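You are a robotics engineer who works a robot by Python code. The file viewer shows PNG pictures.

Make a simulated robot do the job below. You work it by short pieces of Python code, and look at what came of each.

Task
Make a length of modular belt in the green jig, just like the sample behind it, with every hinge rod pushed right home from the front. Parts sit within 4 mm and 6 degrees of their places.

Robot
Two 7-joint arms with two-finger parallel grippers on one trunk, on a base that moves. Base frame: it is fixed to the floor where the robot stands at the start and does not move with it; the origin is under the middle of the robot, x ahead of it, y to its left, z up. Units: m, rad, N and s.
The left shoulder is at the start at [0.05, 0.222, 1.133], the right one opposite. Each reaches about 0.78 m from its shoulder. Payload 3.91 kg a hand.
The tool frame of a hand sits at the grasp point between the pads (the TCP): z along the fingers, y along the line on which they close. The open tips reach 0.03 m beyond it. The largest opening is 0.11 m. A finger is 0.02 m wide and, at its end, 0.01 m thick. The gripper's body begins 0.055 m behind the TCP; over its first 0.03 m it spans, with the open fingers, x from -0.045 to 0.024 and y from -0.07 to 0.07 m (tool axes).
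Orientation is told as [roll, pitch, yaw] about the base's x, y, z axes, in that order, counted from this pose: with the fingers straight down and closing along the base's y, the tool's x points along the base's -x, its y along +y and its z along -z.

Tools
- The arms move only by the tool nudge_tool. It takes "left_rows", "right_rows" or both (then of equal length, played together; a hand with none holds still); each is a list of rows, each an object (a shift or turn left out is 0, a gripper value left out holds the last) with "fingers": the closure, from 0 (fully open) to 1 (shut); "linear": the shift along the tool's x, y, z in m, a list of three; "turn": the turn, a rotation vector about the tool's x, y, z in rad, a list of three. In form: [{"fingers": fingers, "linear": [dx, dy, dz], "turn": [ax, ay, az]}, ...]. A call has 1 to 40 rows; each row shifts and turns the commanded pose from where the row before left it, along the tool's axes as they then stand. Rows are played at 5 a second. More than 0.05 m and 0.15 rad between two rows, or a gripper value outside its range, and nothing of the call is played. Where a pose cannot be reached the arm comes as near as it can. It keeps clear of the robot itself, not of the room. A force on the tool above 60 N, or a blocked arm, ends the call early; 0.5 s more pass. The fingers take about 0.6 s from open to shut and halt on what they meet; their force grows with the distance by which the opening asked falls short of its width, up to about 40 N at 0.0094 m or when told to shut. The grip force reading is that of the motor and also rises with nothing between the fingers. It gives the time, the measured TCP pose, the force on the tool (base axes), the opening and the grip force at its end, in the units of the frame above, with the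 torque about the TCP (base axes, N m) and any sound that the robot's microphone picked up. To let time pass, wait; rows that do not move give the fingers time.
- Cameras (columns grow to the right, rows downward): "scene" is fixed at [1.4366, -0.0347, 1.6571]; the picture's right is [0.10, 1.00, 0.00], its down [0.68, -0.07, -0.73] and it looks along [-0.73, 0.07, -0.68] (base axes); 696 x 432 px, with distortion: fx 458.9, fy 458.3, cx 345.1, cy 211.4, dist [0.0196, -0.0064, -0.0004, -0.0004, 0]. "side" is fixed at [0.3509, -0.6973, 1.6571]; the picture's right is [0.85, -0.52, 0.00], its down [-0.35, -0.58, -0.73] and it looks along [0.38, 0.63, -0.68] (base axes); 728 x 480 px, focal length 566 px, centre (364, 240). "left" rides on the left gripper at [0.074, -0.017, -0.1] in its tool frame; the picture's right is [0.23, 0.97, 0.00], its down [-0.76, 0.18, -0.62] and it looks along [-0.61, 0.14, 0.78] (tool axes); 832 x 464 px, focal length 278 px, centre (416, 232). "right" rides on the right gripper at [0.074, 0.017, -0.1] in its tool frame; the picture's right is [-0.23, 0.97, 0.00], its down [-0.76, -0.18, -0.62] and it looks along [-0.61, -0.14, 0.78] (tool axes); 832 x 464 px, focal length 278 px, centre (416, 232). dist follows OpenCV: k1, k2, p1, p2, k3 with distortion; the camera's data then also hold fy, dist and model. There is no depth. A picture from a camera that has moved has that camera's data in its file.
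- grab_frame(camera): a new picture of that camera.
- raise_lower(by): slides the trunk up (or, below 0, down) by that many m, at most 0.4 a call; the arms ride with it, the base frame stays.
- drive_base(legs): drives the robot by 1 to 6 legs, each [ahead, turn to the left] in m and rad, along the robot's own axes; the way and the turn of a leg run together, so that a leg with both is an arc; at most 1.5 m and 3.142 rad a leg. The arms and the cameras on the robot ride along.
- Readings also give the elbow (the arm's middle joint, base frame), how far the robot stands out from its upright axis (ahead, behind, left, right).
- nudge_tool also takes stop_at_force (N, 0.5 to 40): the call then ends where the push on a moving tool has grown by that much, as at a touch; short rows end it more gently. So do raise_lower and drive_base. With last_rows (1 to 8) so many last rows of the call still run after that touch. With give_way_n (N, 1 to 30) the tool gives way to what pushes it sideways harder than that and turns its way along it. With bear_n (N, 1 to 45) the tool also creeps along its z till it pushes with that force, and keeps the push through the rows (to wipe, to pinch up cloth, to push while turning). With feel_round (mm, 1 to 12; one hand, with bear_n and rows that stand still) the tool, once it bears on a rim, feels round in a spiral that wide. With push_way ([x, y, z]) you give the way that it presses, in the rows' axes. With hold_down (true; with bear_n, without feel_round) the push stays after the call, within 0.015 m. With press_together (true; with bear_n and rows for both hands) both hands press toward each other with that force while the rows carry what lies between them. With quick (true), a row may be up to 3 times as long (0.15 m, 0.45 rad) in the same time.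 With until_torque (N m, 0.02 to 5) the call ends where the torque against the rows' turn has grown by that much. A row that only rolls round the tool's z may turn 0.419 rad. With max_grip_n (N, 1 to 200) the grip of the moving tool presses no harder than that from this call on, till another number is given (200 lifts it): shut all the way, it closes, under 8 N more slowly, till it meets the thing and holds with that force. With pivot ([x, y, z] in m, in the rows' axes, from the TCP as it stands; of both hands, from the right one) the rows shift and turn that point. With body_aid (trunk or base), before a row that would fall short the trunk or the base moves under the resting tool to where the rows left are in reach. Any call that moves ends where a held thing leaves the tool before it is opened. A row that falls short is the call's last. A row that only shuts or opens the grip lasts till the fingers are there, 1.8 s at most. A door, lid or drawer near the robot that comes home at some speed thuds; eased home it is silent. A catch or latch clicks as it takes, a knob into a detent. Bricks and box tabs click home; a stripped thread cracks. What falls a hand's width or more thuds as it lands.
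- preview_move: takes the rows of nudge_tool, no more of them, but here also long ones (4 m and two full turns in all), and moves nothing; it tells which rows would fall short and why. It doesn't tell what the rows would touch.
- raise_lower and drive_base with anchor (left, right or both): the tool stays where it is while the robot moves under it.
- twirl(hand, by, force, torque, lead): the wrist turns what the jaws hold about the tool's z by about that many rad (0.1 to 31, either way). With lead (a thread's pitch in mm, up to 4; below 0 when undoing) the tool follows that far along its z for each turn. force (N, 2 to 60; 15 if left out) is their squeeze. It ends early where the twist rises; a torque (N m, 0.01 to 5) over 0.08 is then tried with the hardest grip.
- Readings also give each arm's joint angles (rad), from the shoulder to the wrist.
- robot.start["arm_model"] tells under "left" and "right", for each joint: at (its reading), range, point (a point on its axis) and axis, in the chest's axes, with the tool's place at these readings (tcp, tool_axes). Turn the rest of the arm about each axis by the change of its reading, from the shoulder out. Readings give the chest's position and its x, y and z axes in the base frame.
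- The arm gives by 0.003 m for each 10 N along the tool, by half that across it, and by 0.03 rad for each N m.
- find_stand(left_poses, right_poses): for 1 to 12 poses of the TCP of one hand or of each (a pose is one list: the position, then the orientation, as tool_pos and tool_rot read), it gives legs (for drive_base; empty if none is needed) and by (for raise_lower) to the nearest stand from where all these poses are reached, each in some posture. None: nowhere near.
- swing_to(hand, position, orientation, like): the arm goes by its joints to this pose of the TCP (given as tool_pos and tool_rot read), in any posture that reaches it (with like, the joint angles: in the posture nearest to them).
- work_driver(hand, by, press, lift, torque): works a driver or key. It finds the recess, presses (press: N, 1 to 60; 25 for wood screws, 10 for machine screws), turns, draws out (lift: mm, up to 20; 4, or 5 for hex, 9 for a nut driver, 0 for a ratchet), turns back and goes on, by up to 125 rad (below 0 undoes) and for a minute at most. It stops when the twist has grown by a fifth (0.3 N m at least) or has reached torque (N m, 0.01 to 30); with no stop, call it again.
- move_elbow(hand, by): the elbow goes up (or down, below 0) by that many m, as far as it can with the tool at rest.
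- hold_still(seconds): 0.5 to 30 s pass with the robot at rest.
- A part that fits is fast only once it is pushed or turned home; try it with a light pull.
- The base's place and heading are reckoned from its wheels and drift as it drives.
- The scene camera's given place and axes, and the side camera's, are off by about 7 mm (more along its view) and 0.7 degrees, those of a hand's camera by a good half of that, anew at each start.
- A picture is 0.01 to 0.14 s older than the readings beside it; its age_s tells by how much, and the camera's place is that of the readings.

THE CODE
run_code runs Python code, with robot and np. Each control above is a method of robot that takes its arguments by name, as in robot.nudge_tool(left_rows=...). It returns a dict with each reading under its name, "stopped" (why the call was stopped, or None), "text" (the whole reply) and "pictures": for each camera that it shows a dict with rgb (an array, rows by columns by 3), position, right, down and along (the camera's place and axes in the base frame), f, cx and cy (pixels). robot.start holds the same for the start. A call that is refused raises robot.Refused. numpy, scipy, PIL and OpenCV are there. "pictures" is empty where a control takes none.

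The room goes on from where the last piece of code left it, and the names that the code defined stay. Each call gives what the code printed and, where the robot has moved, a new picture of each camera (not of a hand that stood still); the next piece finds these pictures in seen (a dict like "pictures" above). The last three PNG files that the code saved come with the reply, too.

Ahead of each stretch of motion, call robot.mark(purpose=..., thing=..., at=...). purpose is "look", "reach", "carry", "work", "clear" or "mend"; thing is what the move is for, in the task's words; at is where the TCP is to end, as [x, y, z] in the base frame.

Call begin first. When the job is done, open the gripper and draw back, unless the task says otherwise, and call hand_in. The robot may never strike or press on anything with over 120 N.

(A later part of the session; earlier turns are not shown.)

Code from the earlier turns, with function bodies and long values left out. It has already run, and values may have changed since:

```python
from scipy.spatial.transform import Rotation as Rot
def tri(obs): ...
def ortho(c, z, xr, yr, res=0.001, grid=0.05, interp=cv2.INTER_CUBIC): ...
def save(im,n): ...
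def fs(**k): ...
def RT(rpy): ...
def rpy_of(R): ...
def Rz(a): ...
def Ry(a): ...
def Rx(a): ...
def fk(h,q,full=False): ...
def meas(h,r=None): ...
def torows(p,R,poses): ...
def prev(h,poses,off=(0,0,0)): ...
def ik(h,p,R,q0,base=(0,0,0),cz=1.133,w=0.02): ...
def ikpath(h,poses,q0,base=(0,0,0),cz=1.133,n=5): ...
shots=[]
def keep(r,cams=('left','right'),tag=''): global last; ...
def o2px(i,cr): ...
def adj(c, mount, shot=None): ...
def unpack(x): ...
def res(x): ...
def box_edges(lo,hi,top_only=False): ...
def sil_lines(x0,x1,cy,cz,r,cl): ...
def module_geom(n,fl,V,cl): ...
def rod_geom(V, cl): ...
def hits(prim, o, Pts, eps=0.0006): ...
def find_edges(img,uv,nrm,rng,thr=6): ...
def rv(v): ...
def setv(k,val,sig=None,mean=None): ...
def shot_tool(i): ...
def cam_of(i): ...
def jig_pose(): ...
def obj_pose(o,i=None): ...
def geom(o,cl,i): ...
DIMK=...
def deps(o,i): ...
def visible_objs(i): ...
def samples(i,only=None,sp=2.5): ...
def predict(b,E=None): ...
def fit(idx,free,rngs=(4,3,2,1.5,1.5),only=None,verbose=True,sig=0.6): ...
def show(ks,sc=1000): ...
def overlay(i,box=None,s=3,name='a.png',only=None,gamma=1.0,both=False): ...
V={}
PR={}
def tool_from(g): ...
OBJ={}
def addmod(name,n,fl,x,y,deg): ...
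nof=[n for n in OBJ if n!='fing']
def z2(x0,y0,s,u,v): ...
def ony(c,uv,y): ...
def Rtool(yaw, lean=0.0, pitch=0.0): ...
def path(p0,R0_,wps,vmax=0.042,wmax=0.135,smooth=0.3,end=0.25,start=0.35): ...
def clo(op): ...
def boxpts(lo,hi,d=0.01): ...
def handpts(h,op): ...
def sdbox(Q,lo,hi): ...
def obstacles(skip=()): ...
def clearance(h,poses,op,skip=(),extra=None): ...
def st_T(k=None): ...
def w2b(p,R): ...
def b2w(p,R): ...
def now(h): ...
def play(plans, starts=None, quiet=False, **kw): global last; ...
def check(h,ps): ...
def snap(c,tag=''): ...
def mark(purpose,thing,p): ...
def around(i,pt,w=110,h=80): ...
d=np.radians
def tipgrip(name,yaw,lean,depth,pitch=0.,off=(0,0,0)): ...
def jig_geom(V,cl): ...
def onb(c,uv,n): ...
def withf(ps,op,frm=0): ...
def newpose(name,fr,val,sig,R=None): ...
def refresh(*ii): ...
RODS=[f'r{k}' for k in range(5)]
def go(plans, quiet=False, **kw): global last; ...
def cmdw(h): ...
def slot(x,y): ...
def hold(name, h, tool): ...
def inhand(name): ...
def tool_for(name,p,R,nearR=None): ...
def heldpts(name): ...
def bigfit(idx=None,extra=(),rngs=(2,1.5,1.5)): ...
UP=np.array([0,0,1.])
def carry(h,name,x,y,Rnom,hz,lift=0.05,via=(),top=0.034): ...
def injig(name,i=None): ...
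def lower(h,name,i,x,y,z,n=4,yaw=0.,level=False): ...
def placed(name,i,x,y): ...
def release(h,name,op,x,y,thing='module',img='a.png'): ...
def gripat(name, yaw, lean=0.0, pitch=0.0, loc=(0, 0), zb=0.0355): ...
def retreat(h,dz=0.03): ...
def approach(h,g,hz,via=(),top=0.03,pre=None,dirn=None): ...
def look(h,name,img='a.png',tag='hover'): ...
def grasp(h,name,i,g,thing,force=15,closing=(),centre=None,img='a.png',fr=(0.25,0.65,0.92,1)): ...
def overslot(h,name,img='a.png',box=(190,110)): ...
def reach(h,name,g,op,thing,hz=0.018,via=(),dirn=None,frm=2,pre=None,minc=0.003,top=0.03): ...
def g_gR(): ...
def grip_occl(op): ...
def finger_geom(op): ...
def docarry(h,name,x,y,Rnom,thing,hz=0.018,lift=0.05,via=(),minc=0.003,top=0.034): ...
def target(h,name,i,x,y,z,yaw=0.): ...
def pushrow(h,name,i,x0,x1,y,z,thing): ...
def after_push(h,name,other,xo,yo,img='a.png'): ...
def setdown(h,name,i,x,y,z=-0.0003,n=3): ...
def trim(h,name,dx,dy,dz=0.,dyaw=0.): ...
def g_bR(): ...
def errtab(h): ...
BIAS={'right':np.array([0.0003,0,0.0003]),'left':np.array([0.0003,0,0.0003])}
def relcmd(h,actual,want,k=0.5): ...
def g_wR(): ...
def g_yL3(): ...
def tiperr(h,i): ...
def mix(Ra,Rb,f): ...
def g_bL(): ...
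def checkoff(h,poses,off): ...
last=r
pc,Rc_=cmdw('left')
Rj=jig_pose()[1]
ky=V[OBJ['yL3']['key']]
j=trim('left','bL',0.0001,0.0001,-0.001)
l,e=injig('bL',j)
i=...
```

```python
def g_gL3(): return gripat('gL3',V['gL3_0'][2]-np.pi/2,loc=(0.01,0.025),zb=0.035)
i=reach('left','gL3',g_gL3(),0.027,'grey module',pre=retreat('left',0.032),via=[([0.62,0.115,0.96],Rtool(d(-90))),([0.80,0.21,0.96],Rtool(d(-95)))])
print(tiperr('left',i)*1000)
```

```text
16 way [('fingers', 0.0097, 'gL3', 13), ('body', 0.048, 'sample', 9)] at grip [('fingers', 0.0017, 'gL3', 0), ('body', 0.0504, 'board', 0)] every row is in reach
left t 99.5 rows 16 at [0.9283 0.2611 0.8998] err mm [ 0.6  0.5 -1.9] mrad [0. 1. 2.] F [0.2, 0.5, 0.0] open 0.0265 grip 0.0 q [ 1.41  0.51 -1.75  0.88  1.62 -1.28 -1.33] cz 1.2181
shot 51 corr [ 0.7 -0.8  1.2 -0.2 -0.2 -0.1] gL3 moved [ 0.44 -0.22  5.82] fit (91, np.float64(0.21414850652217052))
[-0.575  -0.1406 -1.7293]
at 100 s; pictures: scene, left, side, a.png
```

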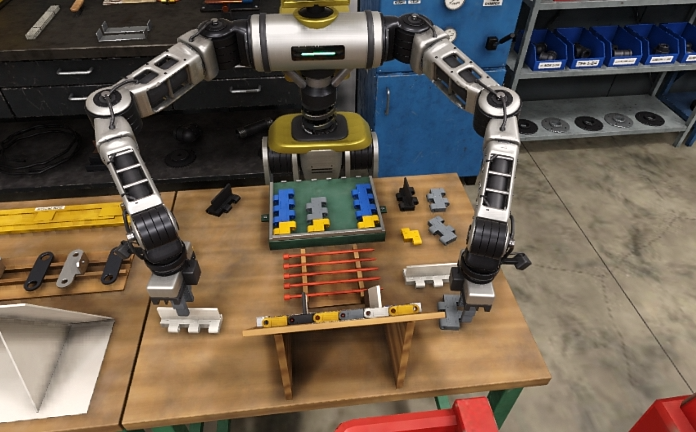

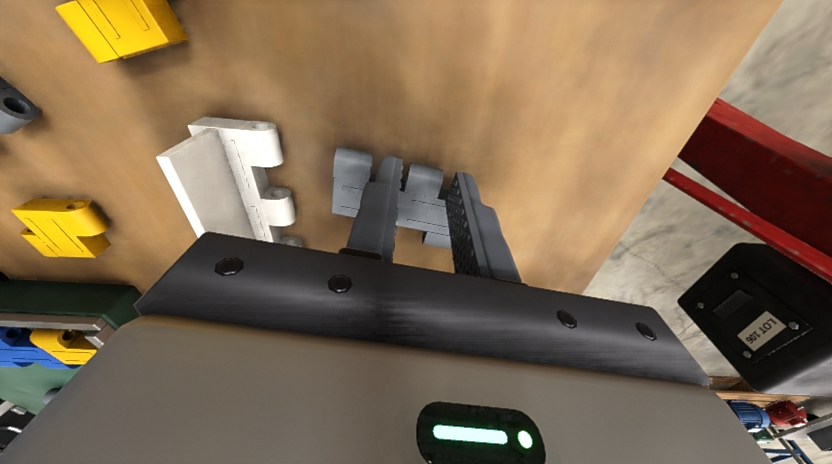

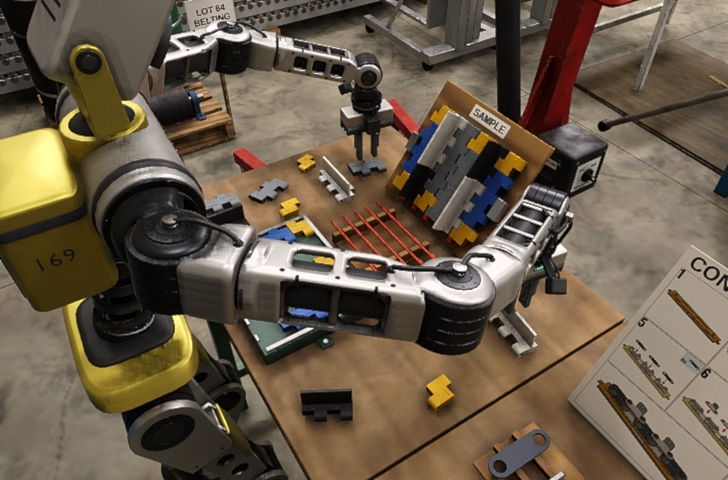

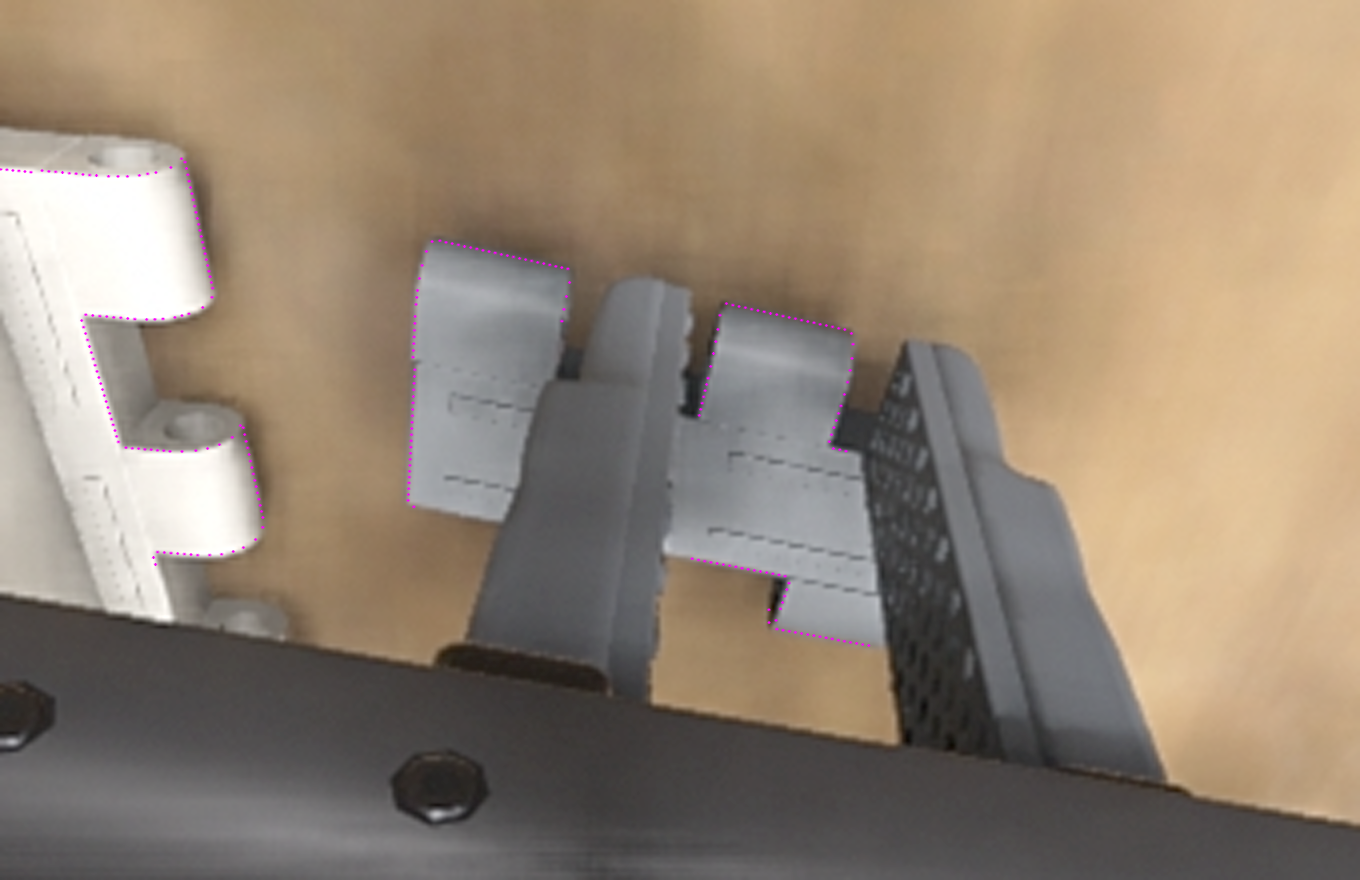

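```python
def carry(h,name,x,y,Rnom,hz,lift=0.05,via=(),top=0.034):
    p,R=slot(x,y); tp,tR=tool_for(name,p+UP*hz,R,Rnom); pc,Rc_=cmdw(h); tp=tp-BIAS[h]
    w=[(pc+UP*0.012,Rc_),(pc+UP*lift,mix(Rc_,tR,0.1))]+list(via)+[(tp+UP*top,tR),(tp+UP*0.018,tR)]
    return path(pc,Rc_,w,smooth=0.22,end=0.35,start=0.25)+[[tp+UP*z,tR,None] for z in(0.009,0.003,0)]
j=grasp('left','gL3',i,g_gL3(),'grey module',force=22,centre=(0.01,0.02),img='b.png')
assert 0.016<last['left_opening']<0.021
i=docarry('left','gL3',0.0605,0.02,Rtool(-np.pi/2),'grey module',hz=0.017,lift=0.072,top=0.03,minc=0.002)
print(tiperr('left',i)*1000)
```

```text
go 16.5 side [ 1.2 -0.2  0. ]
left t 101.6 rows 5 at [0.9273 0.2589 0.8844] err mm [-1.6 -1.5 -0.9] mrad [ 1. -1. -3.] F [0.1, -0.9, 0.5] open 0.0185 grip 19.8 q [ 1.38  0.49 -1.75  0.85  1.62 -1.26 -1.34] cz 1.2181
actual-want [-0.9 -1.7  0.8] [ 1. -0. -5.]
in hand [-23.1  -9.8  35.8  12.8  -6.4   5.2] was [-22.6  -9.9  35.8] {(52, 'gL3'): (71, np.float64(0.21412749215953225))}
16 [('fingers', 0.0158, 'jig', 14), ('body', 0.0442, 'sample', 2), ('held', 0.005, 'yR3', 14)] every row is in reach
left t 105.1 rows 16 at [0.6613 0.0382 0.9299] err mm [-0.3 -1.2 -2.6] mrad [-0.  2. -1.] F [-0.4, 0.3, -0.3] open 0.0184 grip 19.8 q [ 1.5   0.41 -1.83  2.07  1.37 -1.34  0.13] cz 1.2152
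shot 53 corr [-1.   2.3 -0.6 -0.1 -0.5  0.3] slip [  0.5  -0.   -0.4 -15.6   5.8  -5.4] 
  in jig [60.67 18.99 17.29] [-17.3   9.5  -6.7] {'yL3': (108, 0.31), 'gL3': (70, 0.13), 'gR': (40, 0.4), 'bL': (197, 0.16), 'jig': (145, 0.48)}
[-0.9654 -1.3113 -1.5811]
at 105 s; pictures: scene, left, side, b.png, a.png
```

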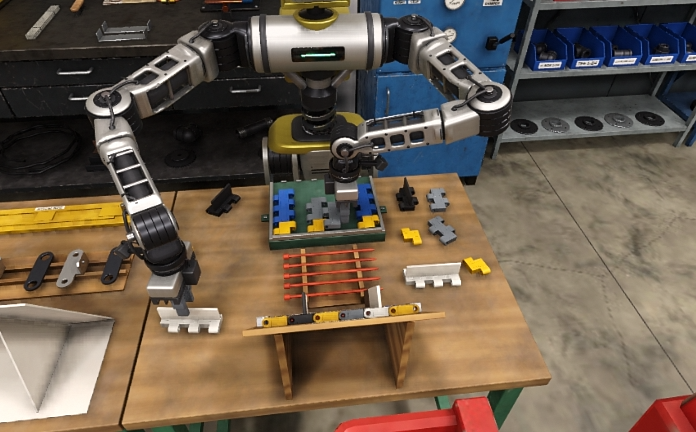

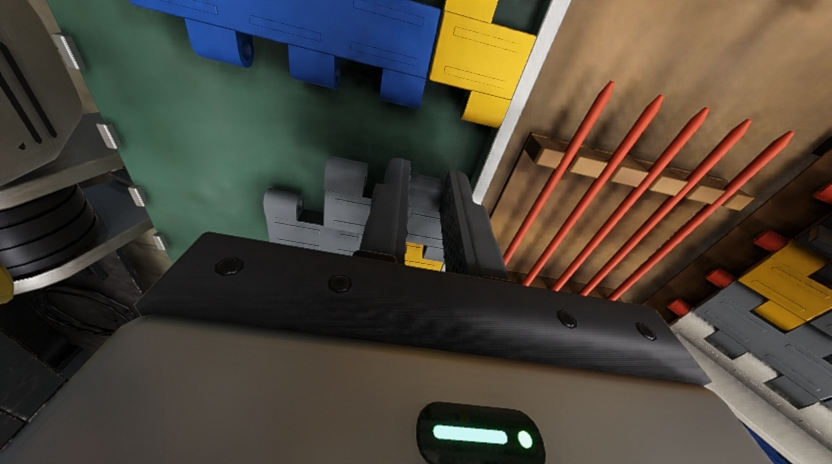

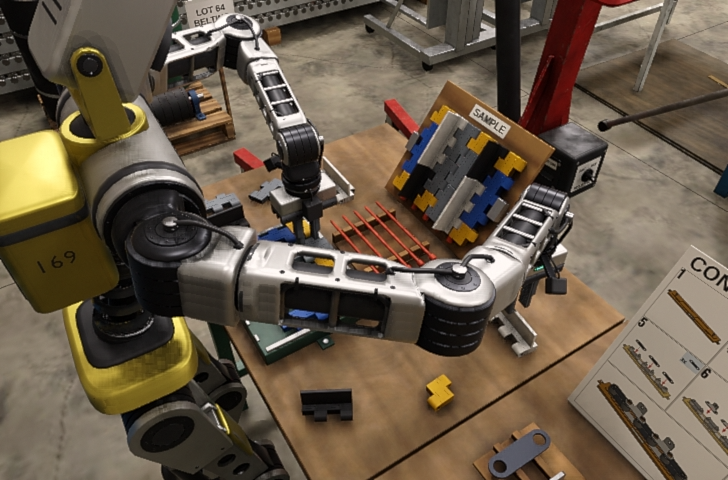

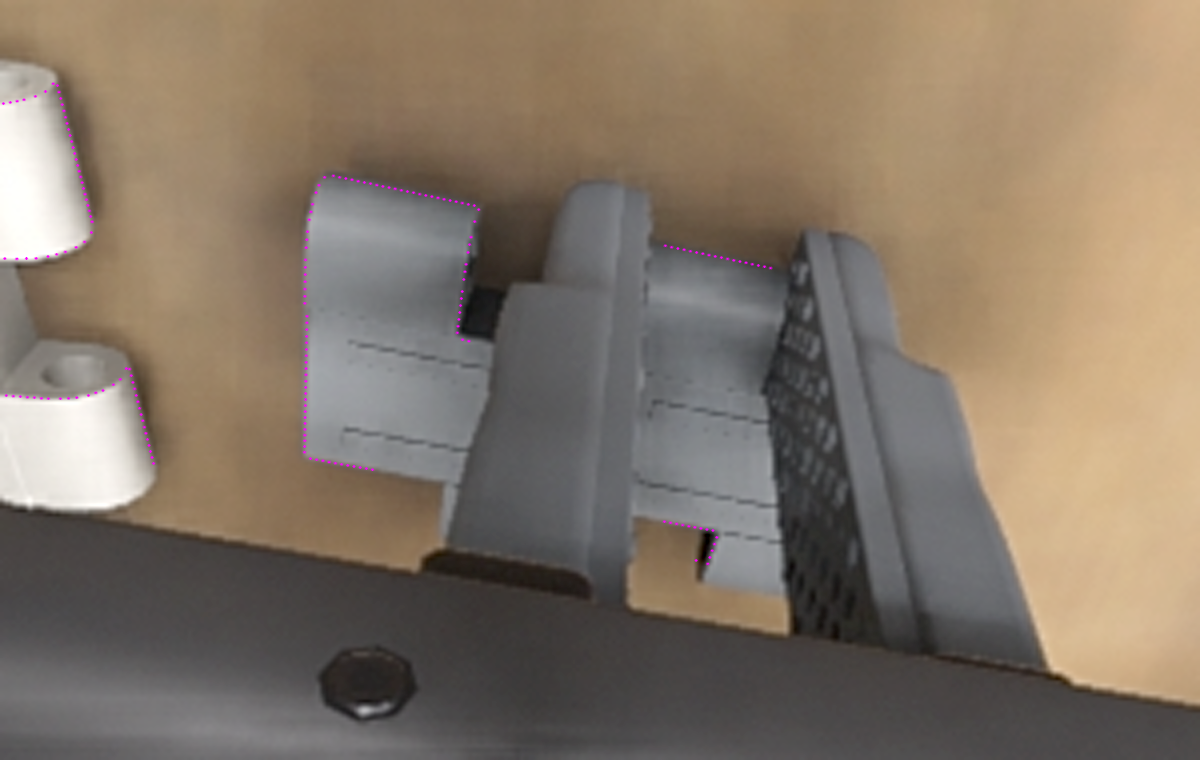

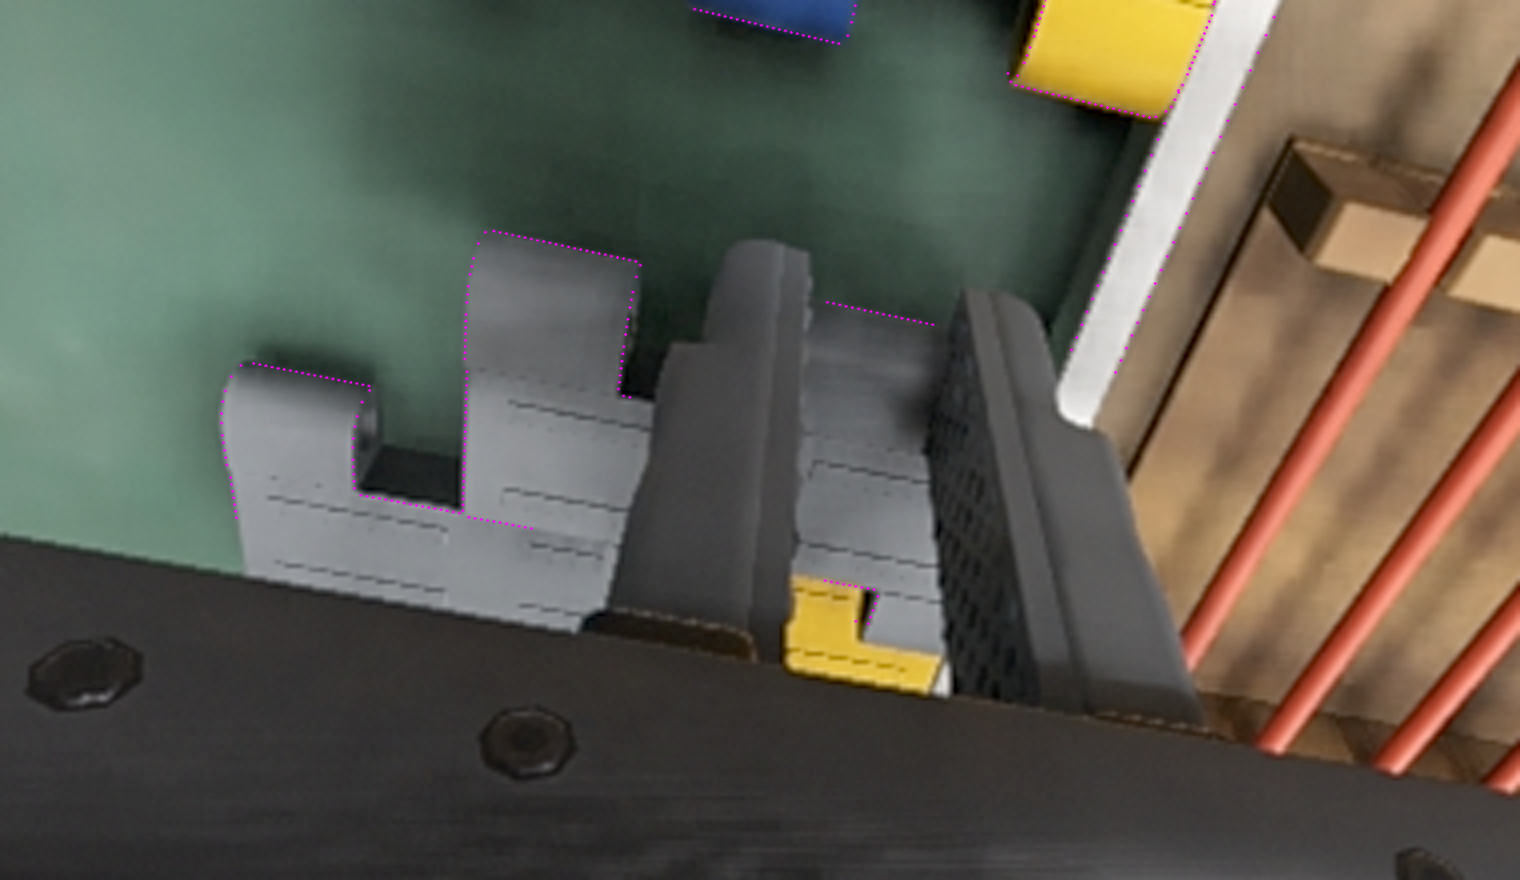

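```python
def grip_occl(op):
    prim=[('b',(-0.046,-0.075,-0.095),(0.0243,0.075,-0.0545))]
    for s in(1,-1):
        for (t,z1,w) in((0.0108,0.0318,0.0115),(0.0155,0.012,0.0115),(0.02,-0.035,0.013)):
            a,b=s*(op/2-0.0011),s*(op/2+t); prim.append(('b',(-0.010,min(a,b),-0.056),(w,max(a,b),z1)))
    return prim
def hold(name,h,tool):
    o=OBJ[name]; p,R=obj_pose(o); pl=tool[1].T@(p-tool[0]); Rl=tool[1].T@R
    ax=int(np.argmax(np.abs(Rl[1]))); a=Rl[:,ax]; b=np.array([0,np.sign(a[1]),0.]); Rl=rv(np.cross(a,b))@Rl   # the pads square it
    return newpose(name,h,np.r_[pl,0,0,0],[0.0008,0.0003,0.0006,0.005,0.005,0.005],R=Rl)
def snapprior(name):
    o=OBJ[name]; k=o['key']; Rl=o['R']; ax=int(np.argmax(np.abs(Rl[1]))); a=Rl[:,ax]; b=np.array([0,np.sign(a[1]),0.]); R2=rv(np.cross(a,b))@Rl
    PR[k]=(np.r_[PR[k][0][:3],Rot.from_matrix(Rl.T@R2).as_rotvec()],np.array([0.0008,0.0003,0.0006,0.005,0.005,0.005]))
snapprior('gL3')
for k in (41,48,49,13,15): shots[k]['off']=True
bigfit(); show(['jig','zt','m_left','m_right','pp']+DIMK['mod']+DIMK['jig'])
def layout():
    for o in OBJ.values():
        if o['fr']=='jig': print(o['name'],np.round(V[o['key']]*1000,2),end='; ')
    print()
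layout(); print(np.array(injig('gL3',53))*1000,V[OBJ['gL3']['key']]*1000); print({k[1]:(v[0],round(float(v[1]),2)) for k,v in fit.per.items() if k[0]==53})
overlay(53,(40,0,580,280),3,'a.png',gamma=0.7)
```

```text
n 26182 median |r| 0.16 px
jig [590.55  -5.04 878.72  17.92] +- [0.44 0.42 0.35 0.97]
zt [848.74] +- [0.35]
m_left [-2.76 -4.7  -5.06 -4.04  3.07  3.47] +- [0.71 0.59 0.53 0.14 0.26 0.28]
m_right [-4.57 -5.67 -1.97  3.5  -2.84 -3.79] +- [0.58 0.55 0.52 0.14 0.25 0.29]
pp [-458.46 -434.19] +- [103.89 149.31]
T [13.37] +- [0.06]
b [12.26] +- [0.01]
ge [0.71] +- [0.02]
gk [0.42] +- [0.01]
gke [0.4] +- [0.02]
hp [20.22] +- [0.03]
ft [4.79] +- [0.04]
fh [48.22] +- [0.08]
fe [0.94] +- [0.04]
jw [128.18] +- [0.06]
jl [101.] +- [0.05]
jt [7.46] +- [0.02]
jh [6.07] +- [0.1]
th [4.05] +- [0.09]
tw [13.45] +- [0.09]
tt [4.5] +- [0.05]
jf [99.86] +- [0.15]
ph [30.] +- [5.]
pf [104.42] +- [0.13]
jh2 [11.15] +- [0.11]
lf [100.36] +- [0.13]
yL3 [80.87 99.97  1.57]; yR2 [ 80.85 -99.52   3.16]; yR3 [ 80.24 -19.75   0.32]; gR [ 20.45 -20.04  -3.14]; bL [ 0.61 99.76  0.83]; bR [   0.89 -100.44    2.84]; 
[[ 60.6093  18.8649  17.3038]
 [-13.7163   9.1702  -7.4549]] [-22.778   -9.7972  35.5541   0.4391  -0.2522  -1.2971]
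{'yL3': (108, 0.26), 'gL3': (88, 0.12), 'gR': (44, 0.36), 'bL': (197, 0.15), 'jig': (153, 0.5)}
at 105 s; pictures: a.png
```

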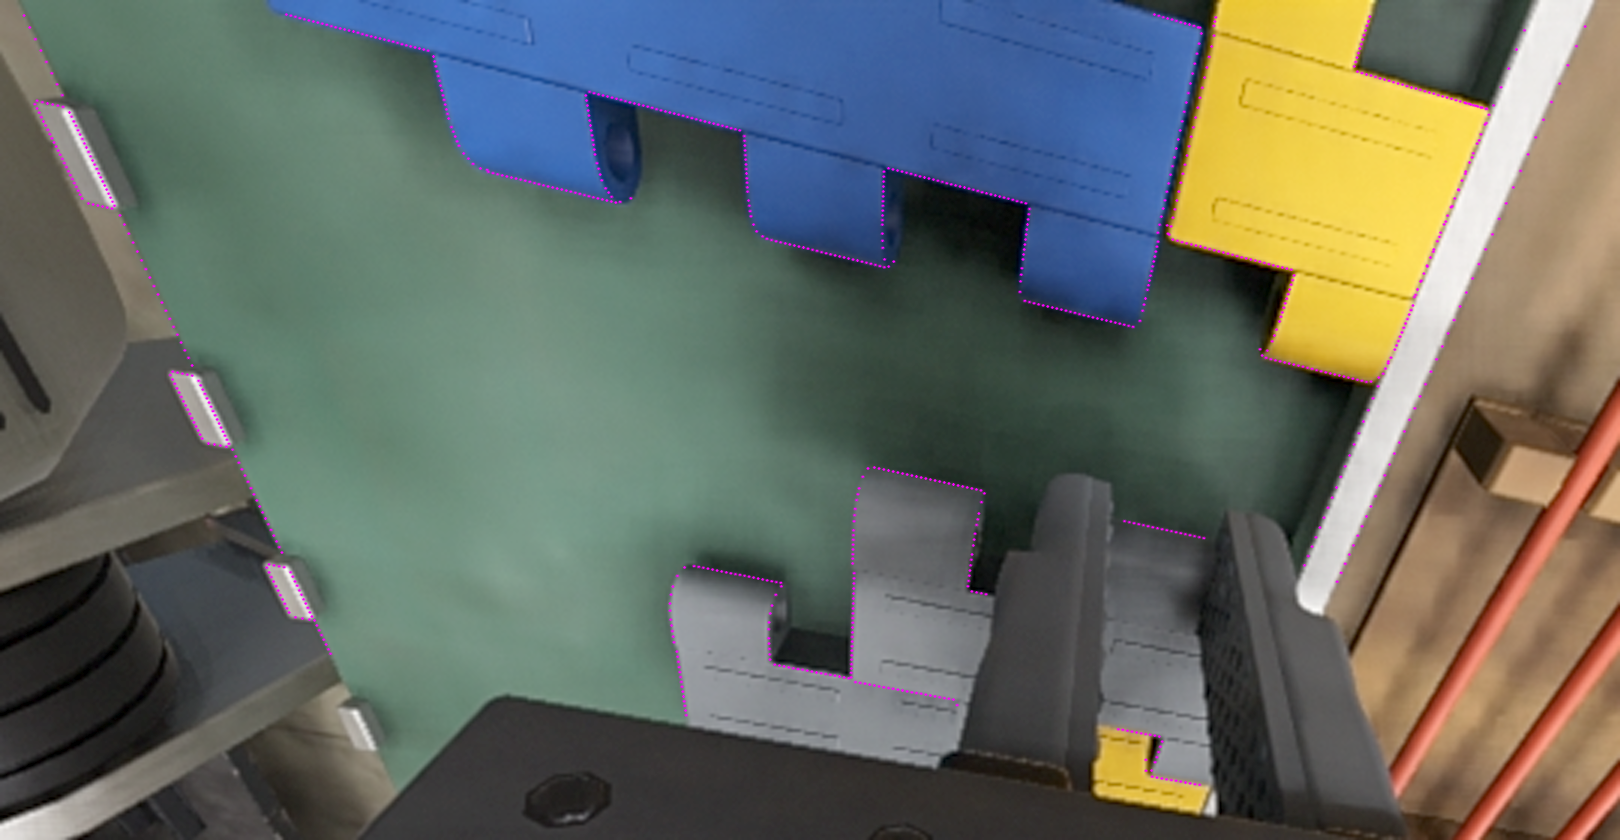

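```python
def jig_geom(V,cl):
    w=V['jw'][0];l=V['jl'][0];t=V['jt'][0];t2=V['jt2'][0];h=V['jh'][0];h2=V['jh2'][0];th=V['th'][0];tw=V['tw'][0];tt=V['tt'][0];jf=V['jf'][0];ph=V['ph'][0];pf=V['pf'][0];lf=V['lf'][0]
    E=[];ok=[];prim=[]
    for s in (1,-1):
        lo=(-jf,min(s*w,s*(w+t)),0);hi=(V['jb'][0],max(s*w,s*(w+t)),h)
        E+=box_edges(lo,hi,True);ok+=[True]*4;prim.append(('b',lo,hi))
    lo=(l,-w+.002,0);hi=(l+t2,w-.002,h2);E+=box_edges(lo,hi,True);ok+=[False,False,True,True];prim.append(('b',lo,hi))
    for k in range(6):
        y=(k-2.5)*0.04; lo=(-lf-tt,y-tw/2,0);hi=(-lf,y+tw/2,th)
        E+=box_edges(lo,hi,True);ok+=[True]*4;prim.append(('b',lo,hi))
    prim.append(('b',(-pf,-w-t,-ph),(l+t,w+t,0)))
    E.append([(-pf,-w-t,0),(-pf,w+t,0)]);ok.append(True)
    return np.array(E,float),np.array(ok),prim
setv('jt2',0.0072,0.001);setv('jb',0.1085,0.001);DIMK['jig']+=['jt2','jb']
bigfit(); show(['jig','jt','jt2','jb','jh2','lf','jw']); layout(); print(np.array(injig('gL3',53))*1000); print({k[1]:(v[0],round(float(v[1]),2)) for k,v in fit.per.items() if k[0]==53})
def aim(h,name,i,x,y,z,k=0.8,yaw=0.):
    act=shot_tool(i); p,R=obj_pose(OBJ[name],i); pw,Rw=slot(x,y); Rw=Rw@Rz(yaw)
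    if (Rw.T@R)[0,0]<0: Rw=Rw@Rz(np.pi)
    dR=Rw@R.T; want=(pw+UP*z+dR@(act[0]-p),dR@act[1])
    pc,Rc_=cmdw(h); L=0.033+(0.022 if OBJ[name].get('fl') else 0)
    e=(act[0]+act[1][:,2]*L)-(pc+Rc_[:,2]*L); er=Rot.from_matrix(act[1]@Rc_.T).as_rotvec(); Rn=rv(-k*er)@want[1]
    return want[0]+want[1][:,2]*L-(BIAS[h]+k*(e-BIAS[h]))-Rn[:,2]*L, Rn
def measure(h,name,tag='m',freehand=False):
    j=snap(h,tag+' '+name); shots[j]['skip']=list(RODS); shots[j]['off']=True; k=OBJ[name]['key']; v0=V[k].copy()
    fit([j],[f's{j}']+([k] if freehand else []),rngs=(3,2,1.5,1.5),only=nof,verbose=False); l,e=injig(name,j)
    print('shot',j,name,'at',np.round(l*1000,2),np.round(e*1000,1),'tiperr',np.round(tiperr(h,j)*1000,1),{k_[1]:(v[0],round(float(v[1]),2)) for k_,v in fit.per.items()},np.round((V[k]-v0)*1000,1) if freehand else ''); return j
def step(h,name,i,x,y,z,fr=(1,),k=0.8,yaw=0.,**kw):
    t=aim(h,name,i,x,y,z,k,yaw); pc,Rc_=cmdw(h)
    go({h:[[np.r_[t[0][:2],pc[2]+(t[0][2]-pc[2])*f],t[1],None] for f in fr]},**kw)
    return measure(h,name)
BIAS['left']=0.5*(BIAS['left']+tiperr('left',53))
j=step('left','gL3',53,0.0604,0.0202,0.0152)
```

```text
n 26176 median |r| 0.16 px
jig [590.7   -5.03 878.69  17.85] +- [0.44 0.42 0.35 0.97]
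jt [7.47] +- [0.02]
jt2 [7.3] +- [0.05]
jb [108.08] +- [0.15]
jh2 [11.08] +- [0.12]
lf [100.51] +- [0.14]
jw [128.16] +- [0.06]
yL3 [80.68 99.96  1.67]; yR2 [ 80.66 -99.49   3.02]; yR3 [ 80.05 -19.73   0.17]; gR [ 20.27 -20.02  -3.13]; bL [ 0.44 99.74  0.85]; bR [   0.71 -100.41    2.85]; 
[[ 60.4633  18.8635  17.3956]
 [-13.6352   8.7924  -7.375 ]]
{'yL3': (108, 0.25), 'gL3': (88, 0.12), 'gR': (44, 0.31), 'bL': (197, 0.16), 'jig': (156, 0.42)}
left t 105.8 rows 1 at [0.6597 0.0393 0.9297] err mm [-1.5 -0.6 -1. ] mrad [ 0.  2. -4.] F [-0.3, -0.1, -0.9] open 0.0184 grip 19.7 q [ 1.5   0.41 -1.84  2.07  1.36 -1.35  0.15] cz 1.2152
shot 54 gL3 at [59.78 20.28 15.36] [ 0.9  1.1 -1.5] tiperr [-1.6 -0.7 -1.1] {'yL3': (112, 0.26), 'gL3': (90, 0.12), 'gR': (45, 0.38), 'bL': (210, 0.16), 'jig': (156, 0.39)}
at 106 s; pictures: scene, side
```

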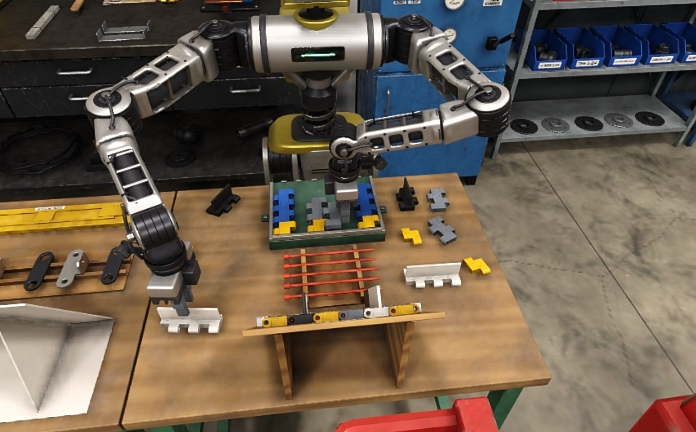

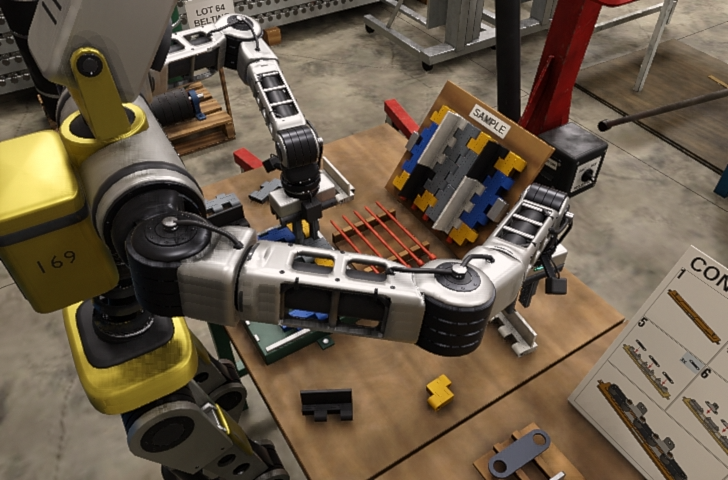

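```python
X0=0.00035
mark('carry','grey module',aim('left','gL3',j,0.0603,0.02,0.0003)[0])
j=step('left','gL3',j,0.06025,0.0201,0.0004,fr=(0.1,0.3,0.55,0.8,1),k=0.6,stop_at_force=4)
overlay(j,(200,60,560,280),4,'a.png',gamma=0.7)
```

```text
left t 107.3 rows 5 at [0.6608 0.0378 0.9145] err mm [-0.7 -1.8 -1.3] mrad [ 1.  2. -5.] F [-0.3, 1.0, -0.4] open 0.0184 grip 19.9 q [ 1.46  0.4  -1.87  2.04  1.32 -1.31  0.15] cz 1.2196
shot 55 gL3 at [60.32 20.03  0.07] [-0.2  1.5 -1.7] tiperr [-1.3 -0.6 -1.5] {'yL3': (124, 0.26), 'yR3': (12, 0.29), 'gL3': (85, 0.15), 'gR': (44, 0.35), 'bL': (206, 0.17), 'jig': (152, 0.42)}
at 107 s; pictures: scene, left, side, a.png
```

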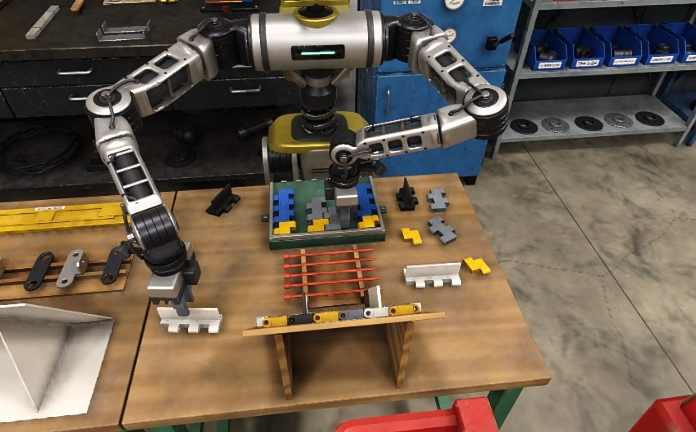

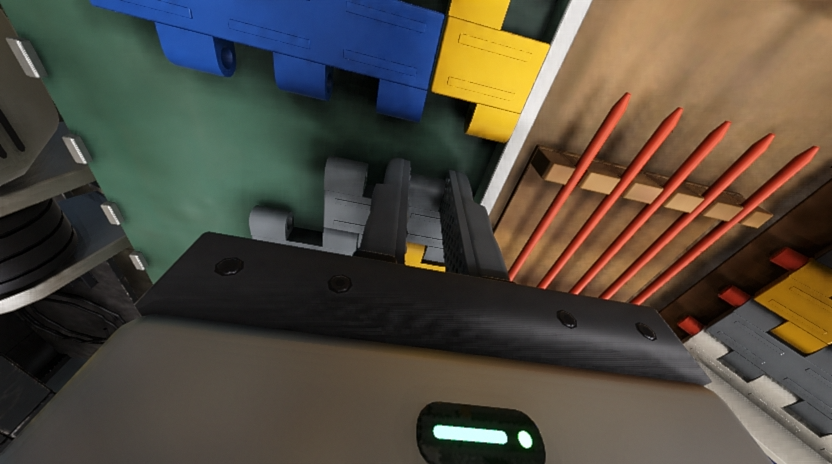

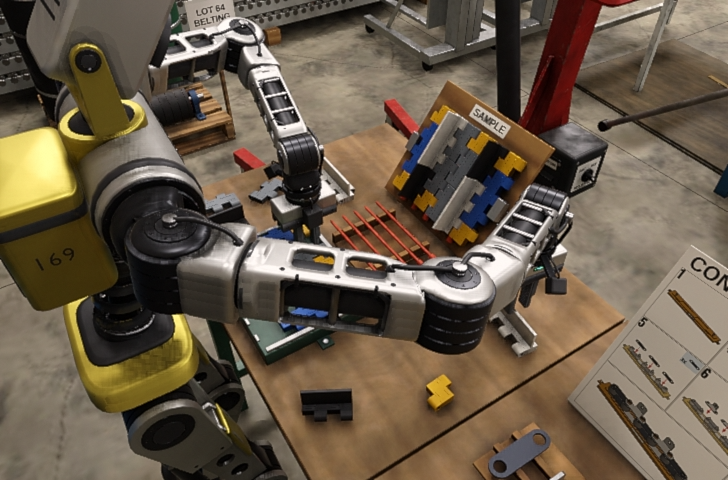

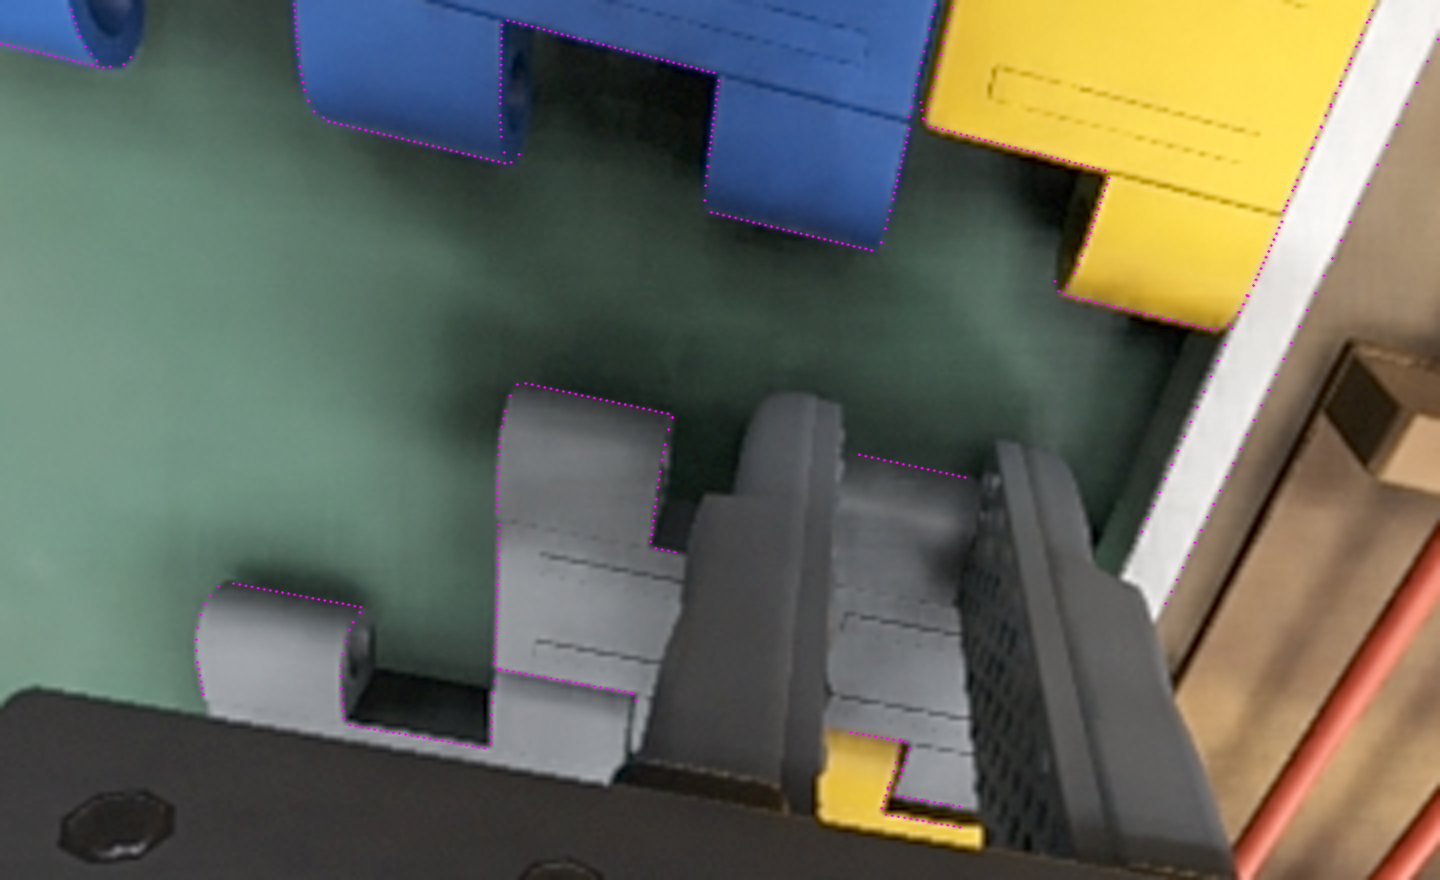

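```python
i=release('left','gL3',0.026,0.0603,0.02,'grey module',img='b.png')
def g_gL2(): return gripat('gL2',V['gL2_0'][2]-np.pi/2,loc=(0.01,0.025),zb=0.035)
i=reach('left','gL2',g_gL2(),0.027,'grey module',pre=retreat('left',0.032),via=[([0.675,0.2,0.945],Rtool(d(-72)))],top=0.025)
print(tiperr('left',i)*1000)
```

```text
left t 107.8 rows 1 at [0.6608 0.0379 0.9145] err mm [-0.7 -1.7 -1.3] mrad [ 1.  2. -3.] F [0.0, 0.1, 0.2] open 0.0253 grip 0.0 q [ 1.46  0.4  -1.87  2.04  1.32 -1.31  0.15] cz 1.2196
gL3 lies at [60.38 20.3  -1.31] fit (96, np.float64(0.19894801825279868))
12 way [('fingers', 0.0098, 'gL2', 9), ('body', 0.08, 'kL', 9)] at grip [('fingers', 0.0016, 'gL2', 0), ('body', 0.0681, 'kL', 0)] every row is in reach
left t 110.6 rows 12 at [0.6771 0.3058 0.9015] err mm [-0.1  1.9 -0.3] mrad [-1.  3. -2.] F [0.0, -1.1, 0.9] open 0.0264 grip 0.0 q [ 1.53  1.29 -2.    2.13  1.3  -1.19 -0.19] cz 1.2165
shot 57 corr [ 0.2 -0.2  0.6  0.8 -0.4  0.2] gL2 moved [-0.02  0.1   0.29] fit (96, np.float64(0.2651802245527616))
[ 0.3924  0.4781 -0.6593]
at 111 s; pictures: scene, left, side, b.png, a.png
```

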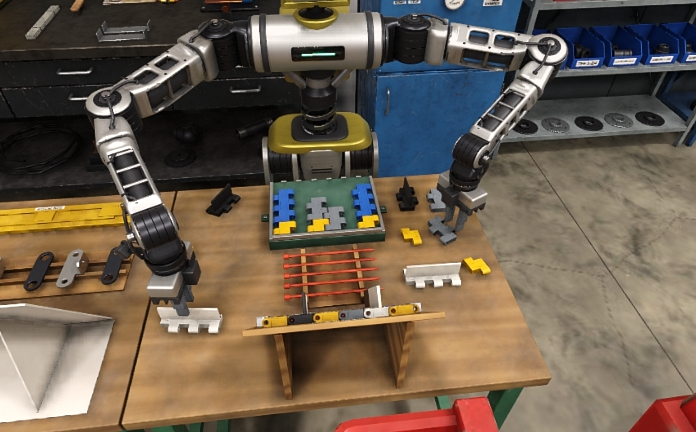

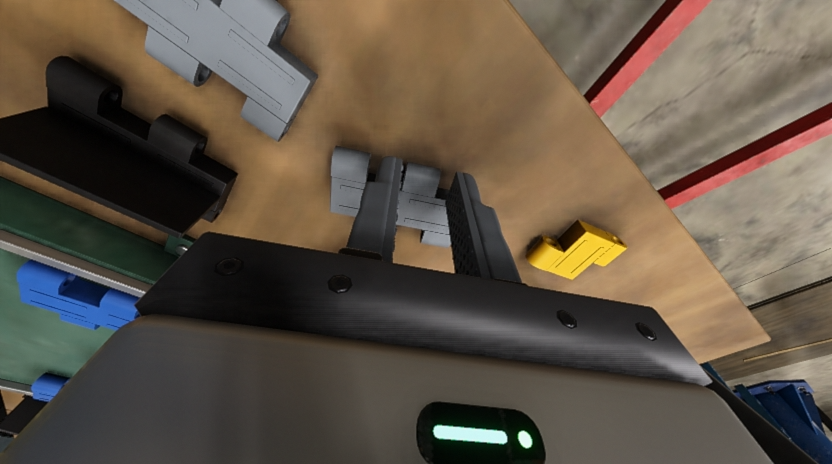

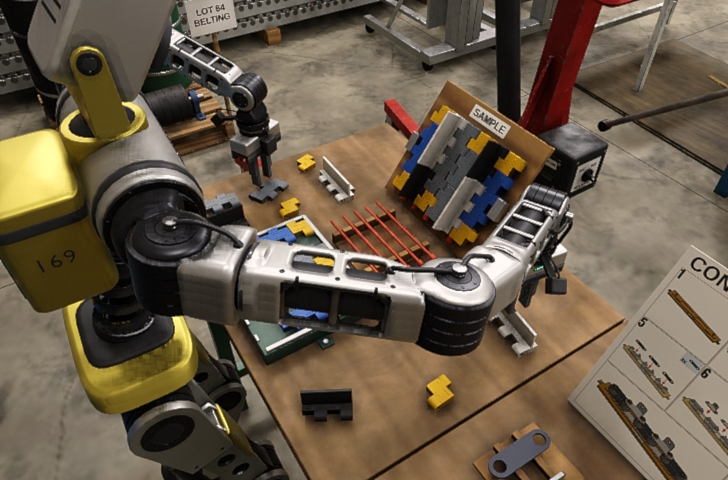

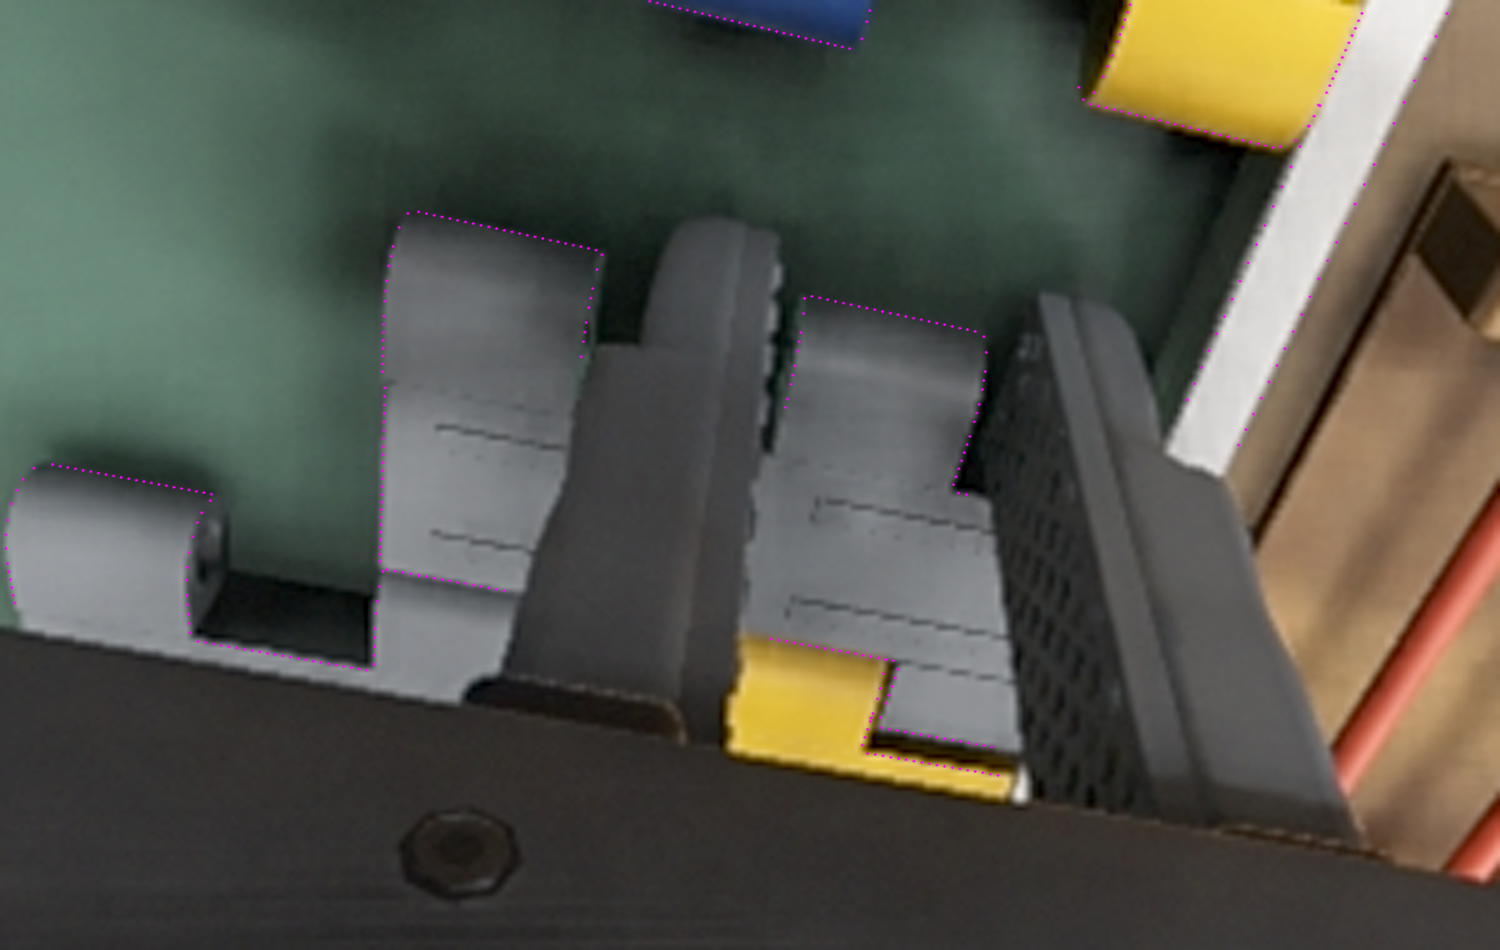

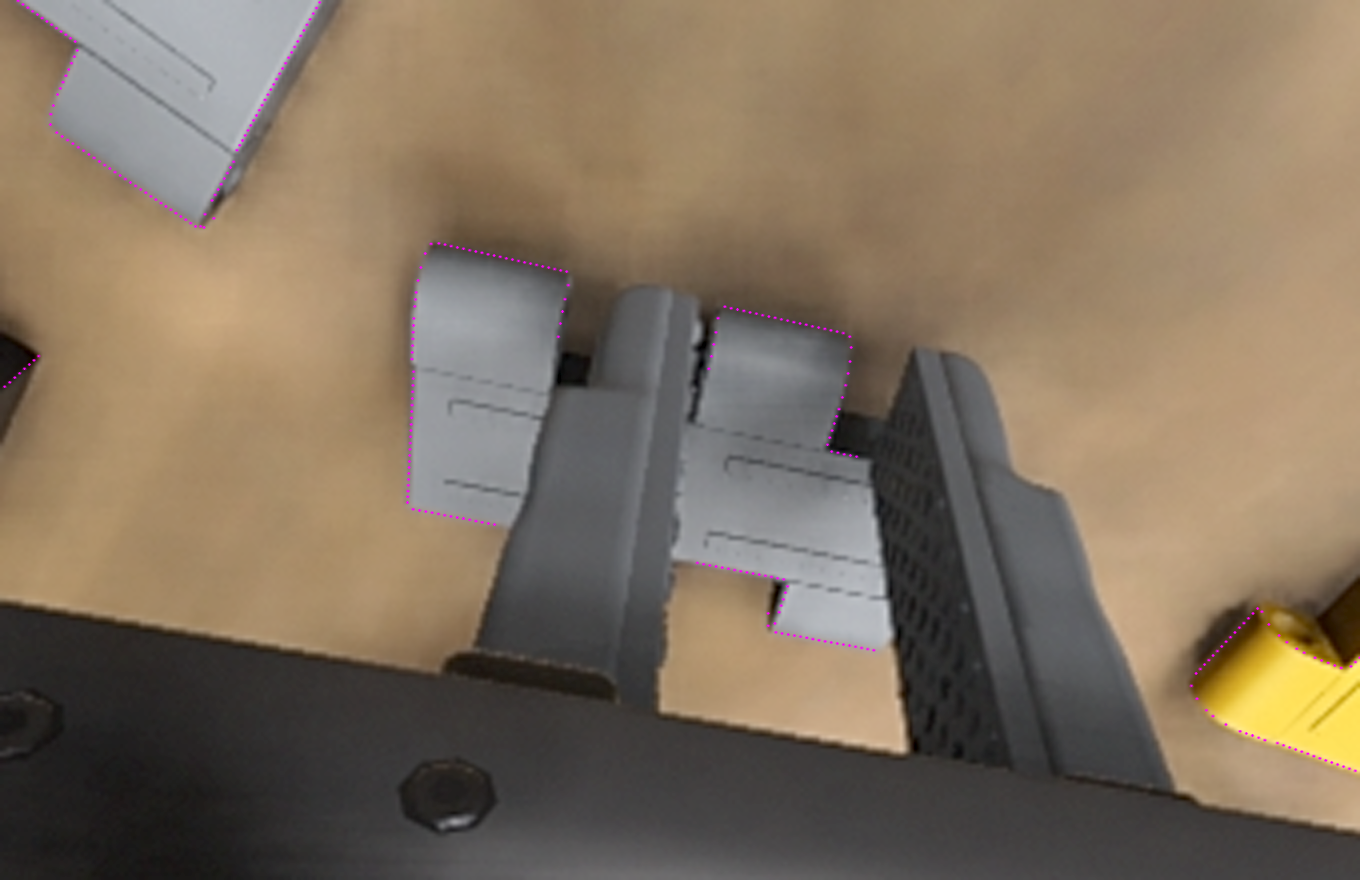

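```python
_rel=relcmd
def relcmd(h,actual,want,k=0.8): return _rel(h,actual,want,k)
j=grasp('left','gL2',i,g_gL2(),'grey module',force=22,centre=(0.01,0.02),img=None)
assert 0.016<last['left_opening']<0.021
i=docarry('left','gL2',-0.0197,0.02,Rtool(-np.pi/2),'grey module',hz=0.016,lift=0.075,top=0.028,minc=0.002)
print(tiperr('left',i)*1000)
```

```text
go 17.2 side [-0.1 -0.2  0. ]
left t 112.3 rows 5 at [0.676  0.3042 0.8834] err mm [-1.1  0.6 -1.1] mrad [-1.  2. -3.] F [0.8, 1.1, 1.9] open 0.0186 grip 19.3 q [ 1.49  1.27 -2.01  2.11  1.26 -1.14 -0.18] cz 1.2166
actual-want [-0.8 -0.5  0.2] [ 0.  0. -1.]
in hand [-24.8  -9.7  35.2   0.5   1.9   4.1] was [-24.3 -10.   35.2] {(58, 'gL2'): (80, np.float64(0.3154553677886597))}
14 [('fingers', 0.0138, 'gL3', 12), ('body', 0.0922, 'bL', 12), ('held', 0.0039, 'gL3', 12)] every row is in reach
left t 115.6 rows 14 at [0.5797 0.0413 0.9301] err mm [-1.4  1.5 -1.1] mrad [ 1. -2. -4.] F [1.0, -0.4, 0.1] open 0.0186 grip 19.4 q [ 1.46  0.36 -1.88  2.31  1.25 -1.4   0.45] cz 1.2159
shot 59 corr [-0.3  0.5  0.2  0.5  0.1 -0.1] slip [-0.   0.   0.  -0.   0.   0.6] 
  in jig [-19.67  21.62  16.38] [ 0.2 -0.3 -3. ] {'yL3': (136, 0.26), 'yR3': (24, 0.16), 'gL2': (80, 0.28), 'gL3': (113, 0.25), 'bL': (296, 0.18), 'jig': (241, 0.15)}
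[-1.0557  1.2744 -0.8577]
at 116 s; pictures: scene, left, side, a.png
```

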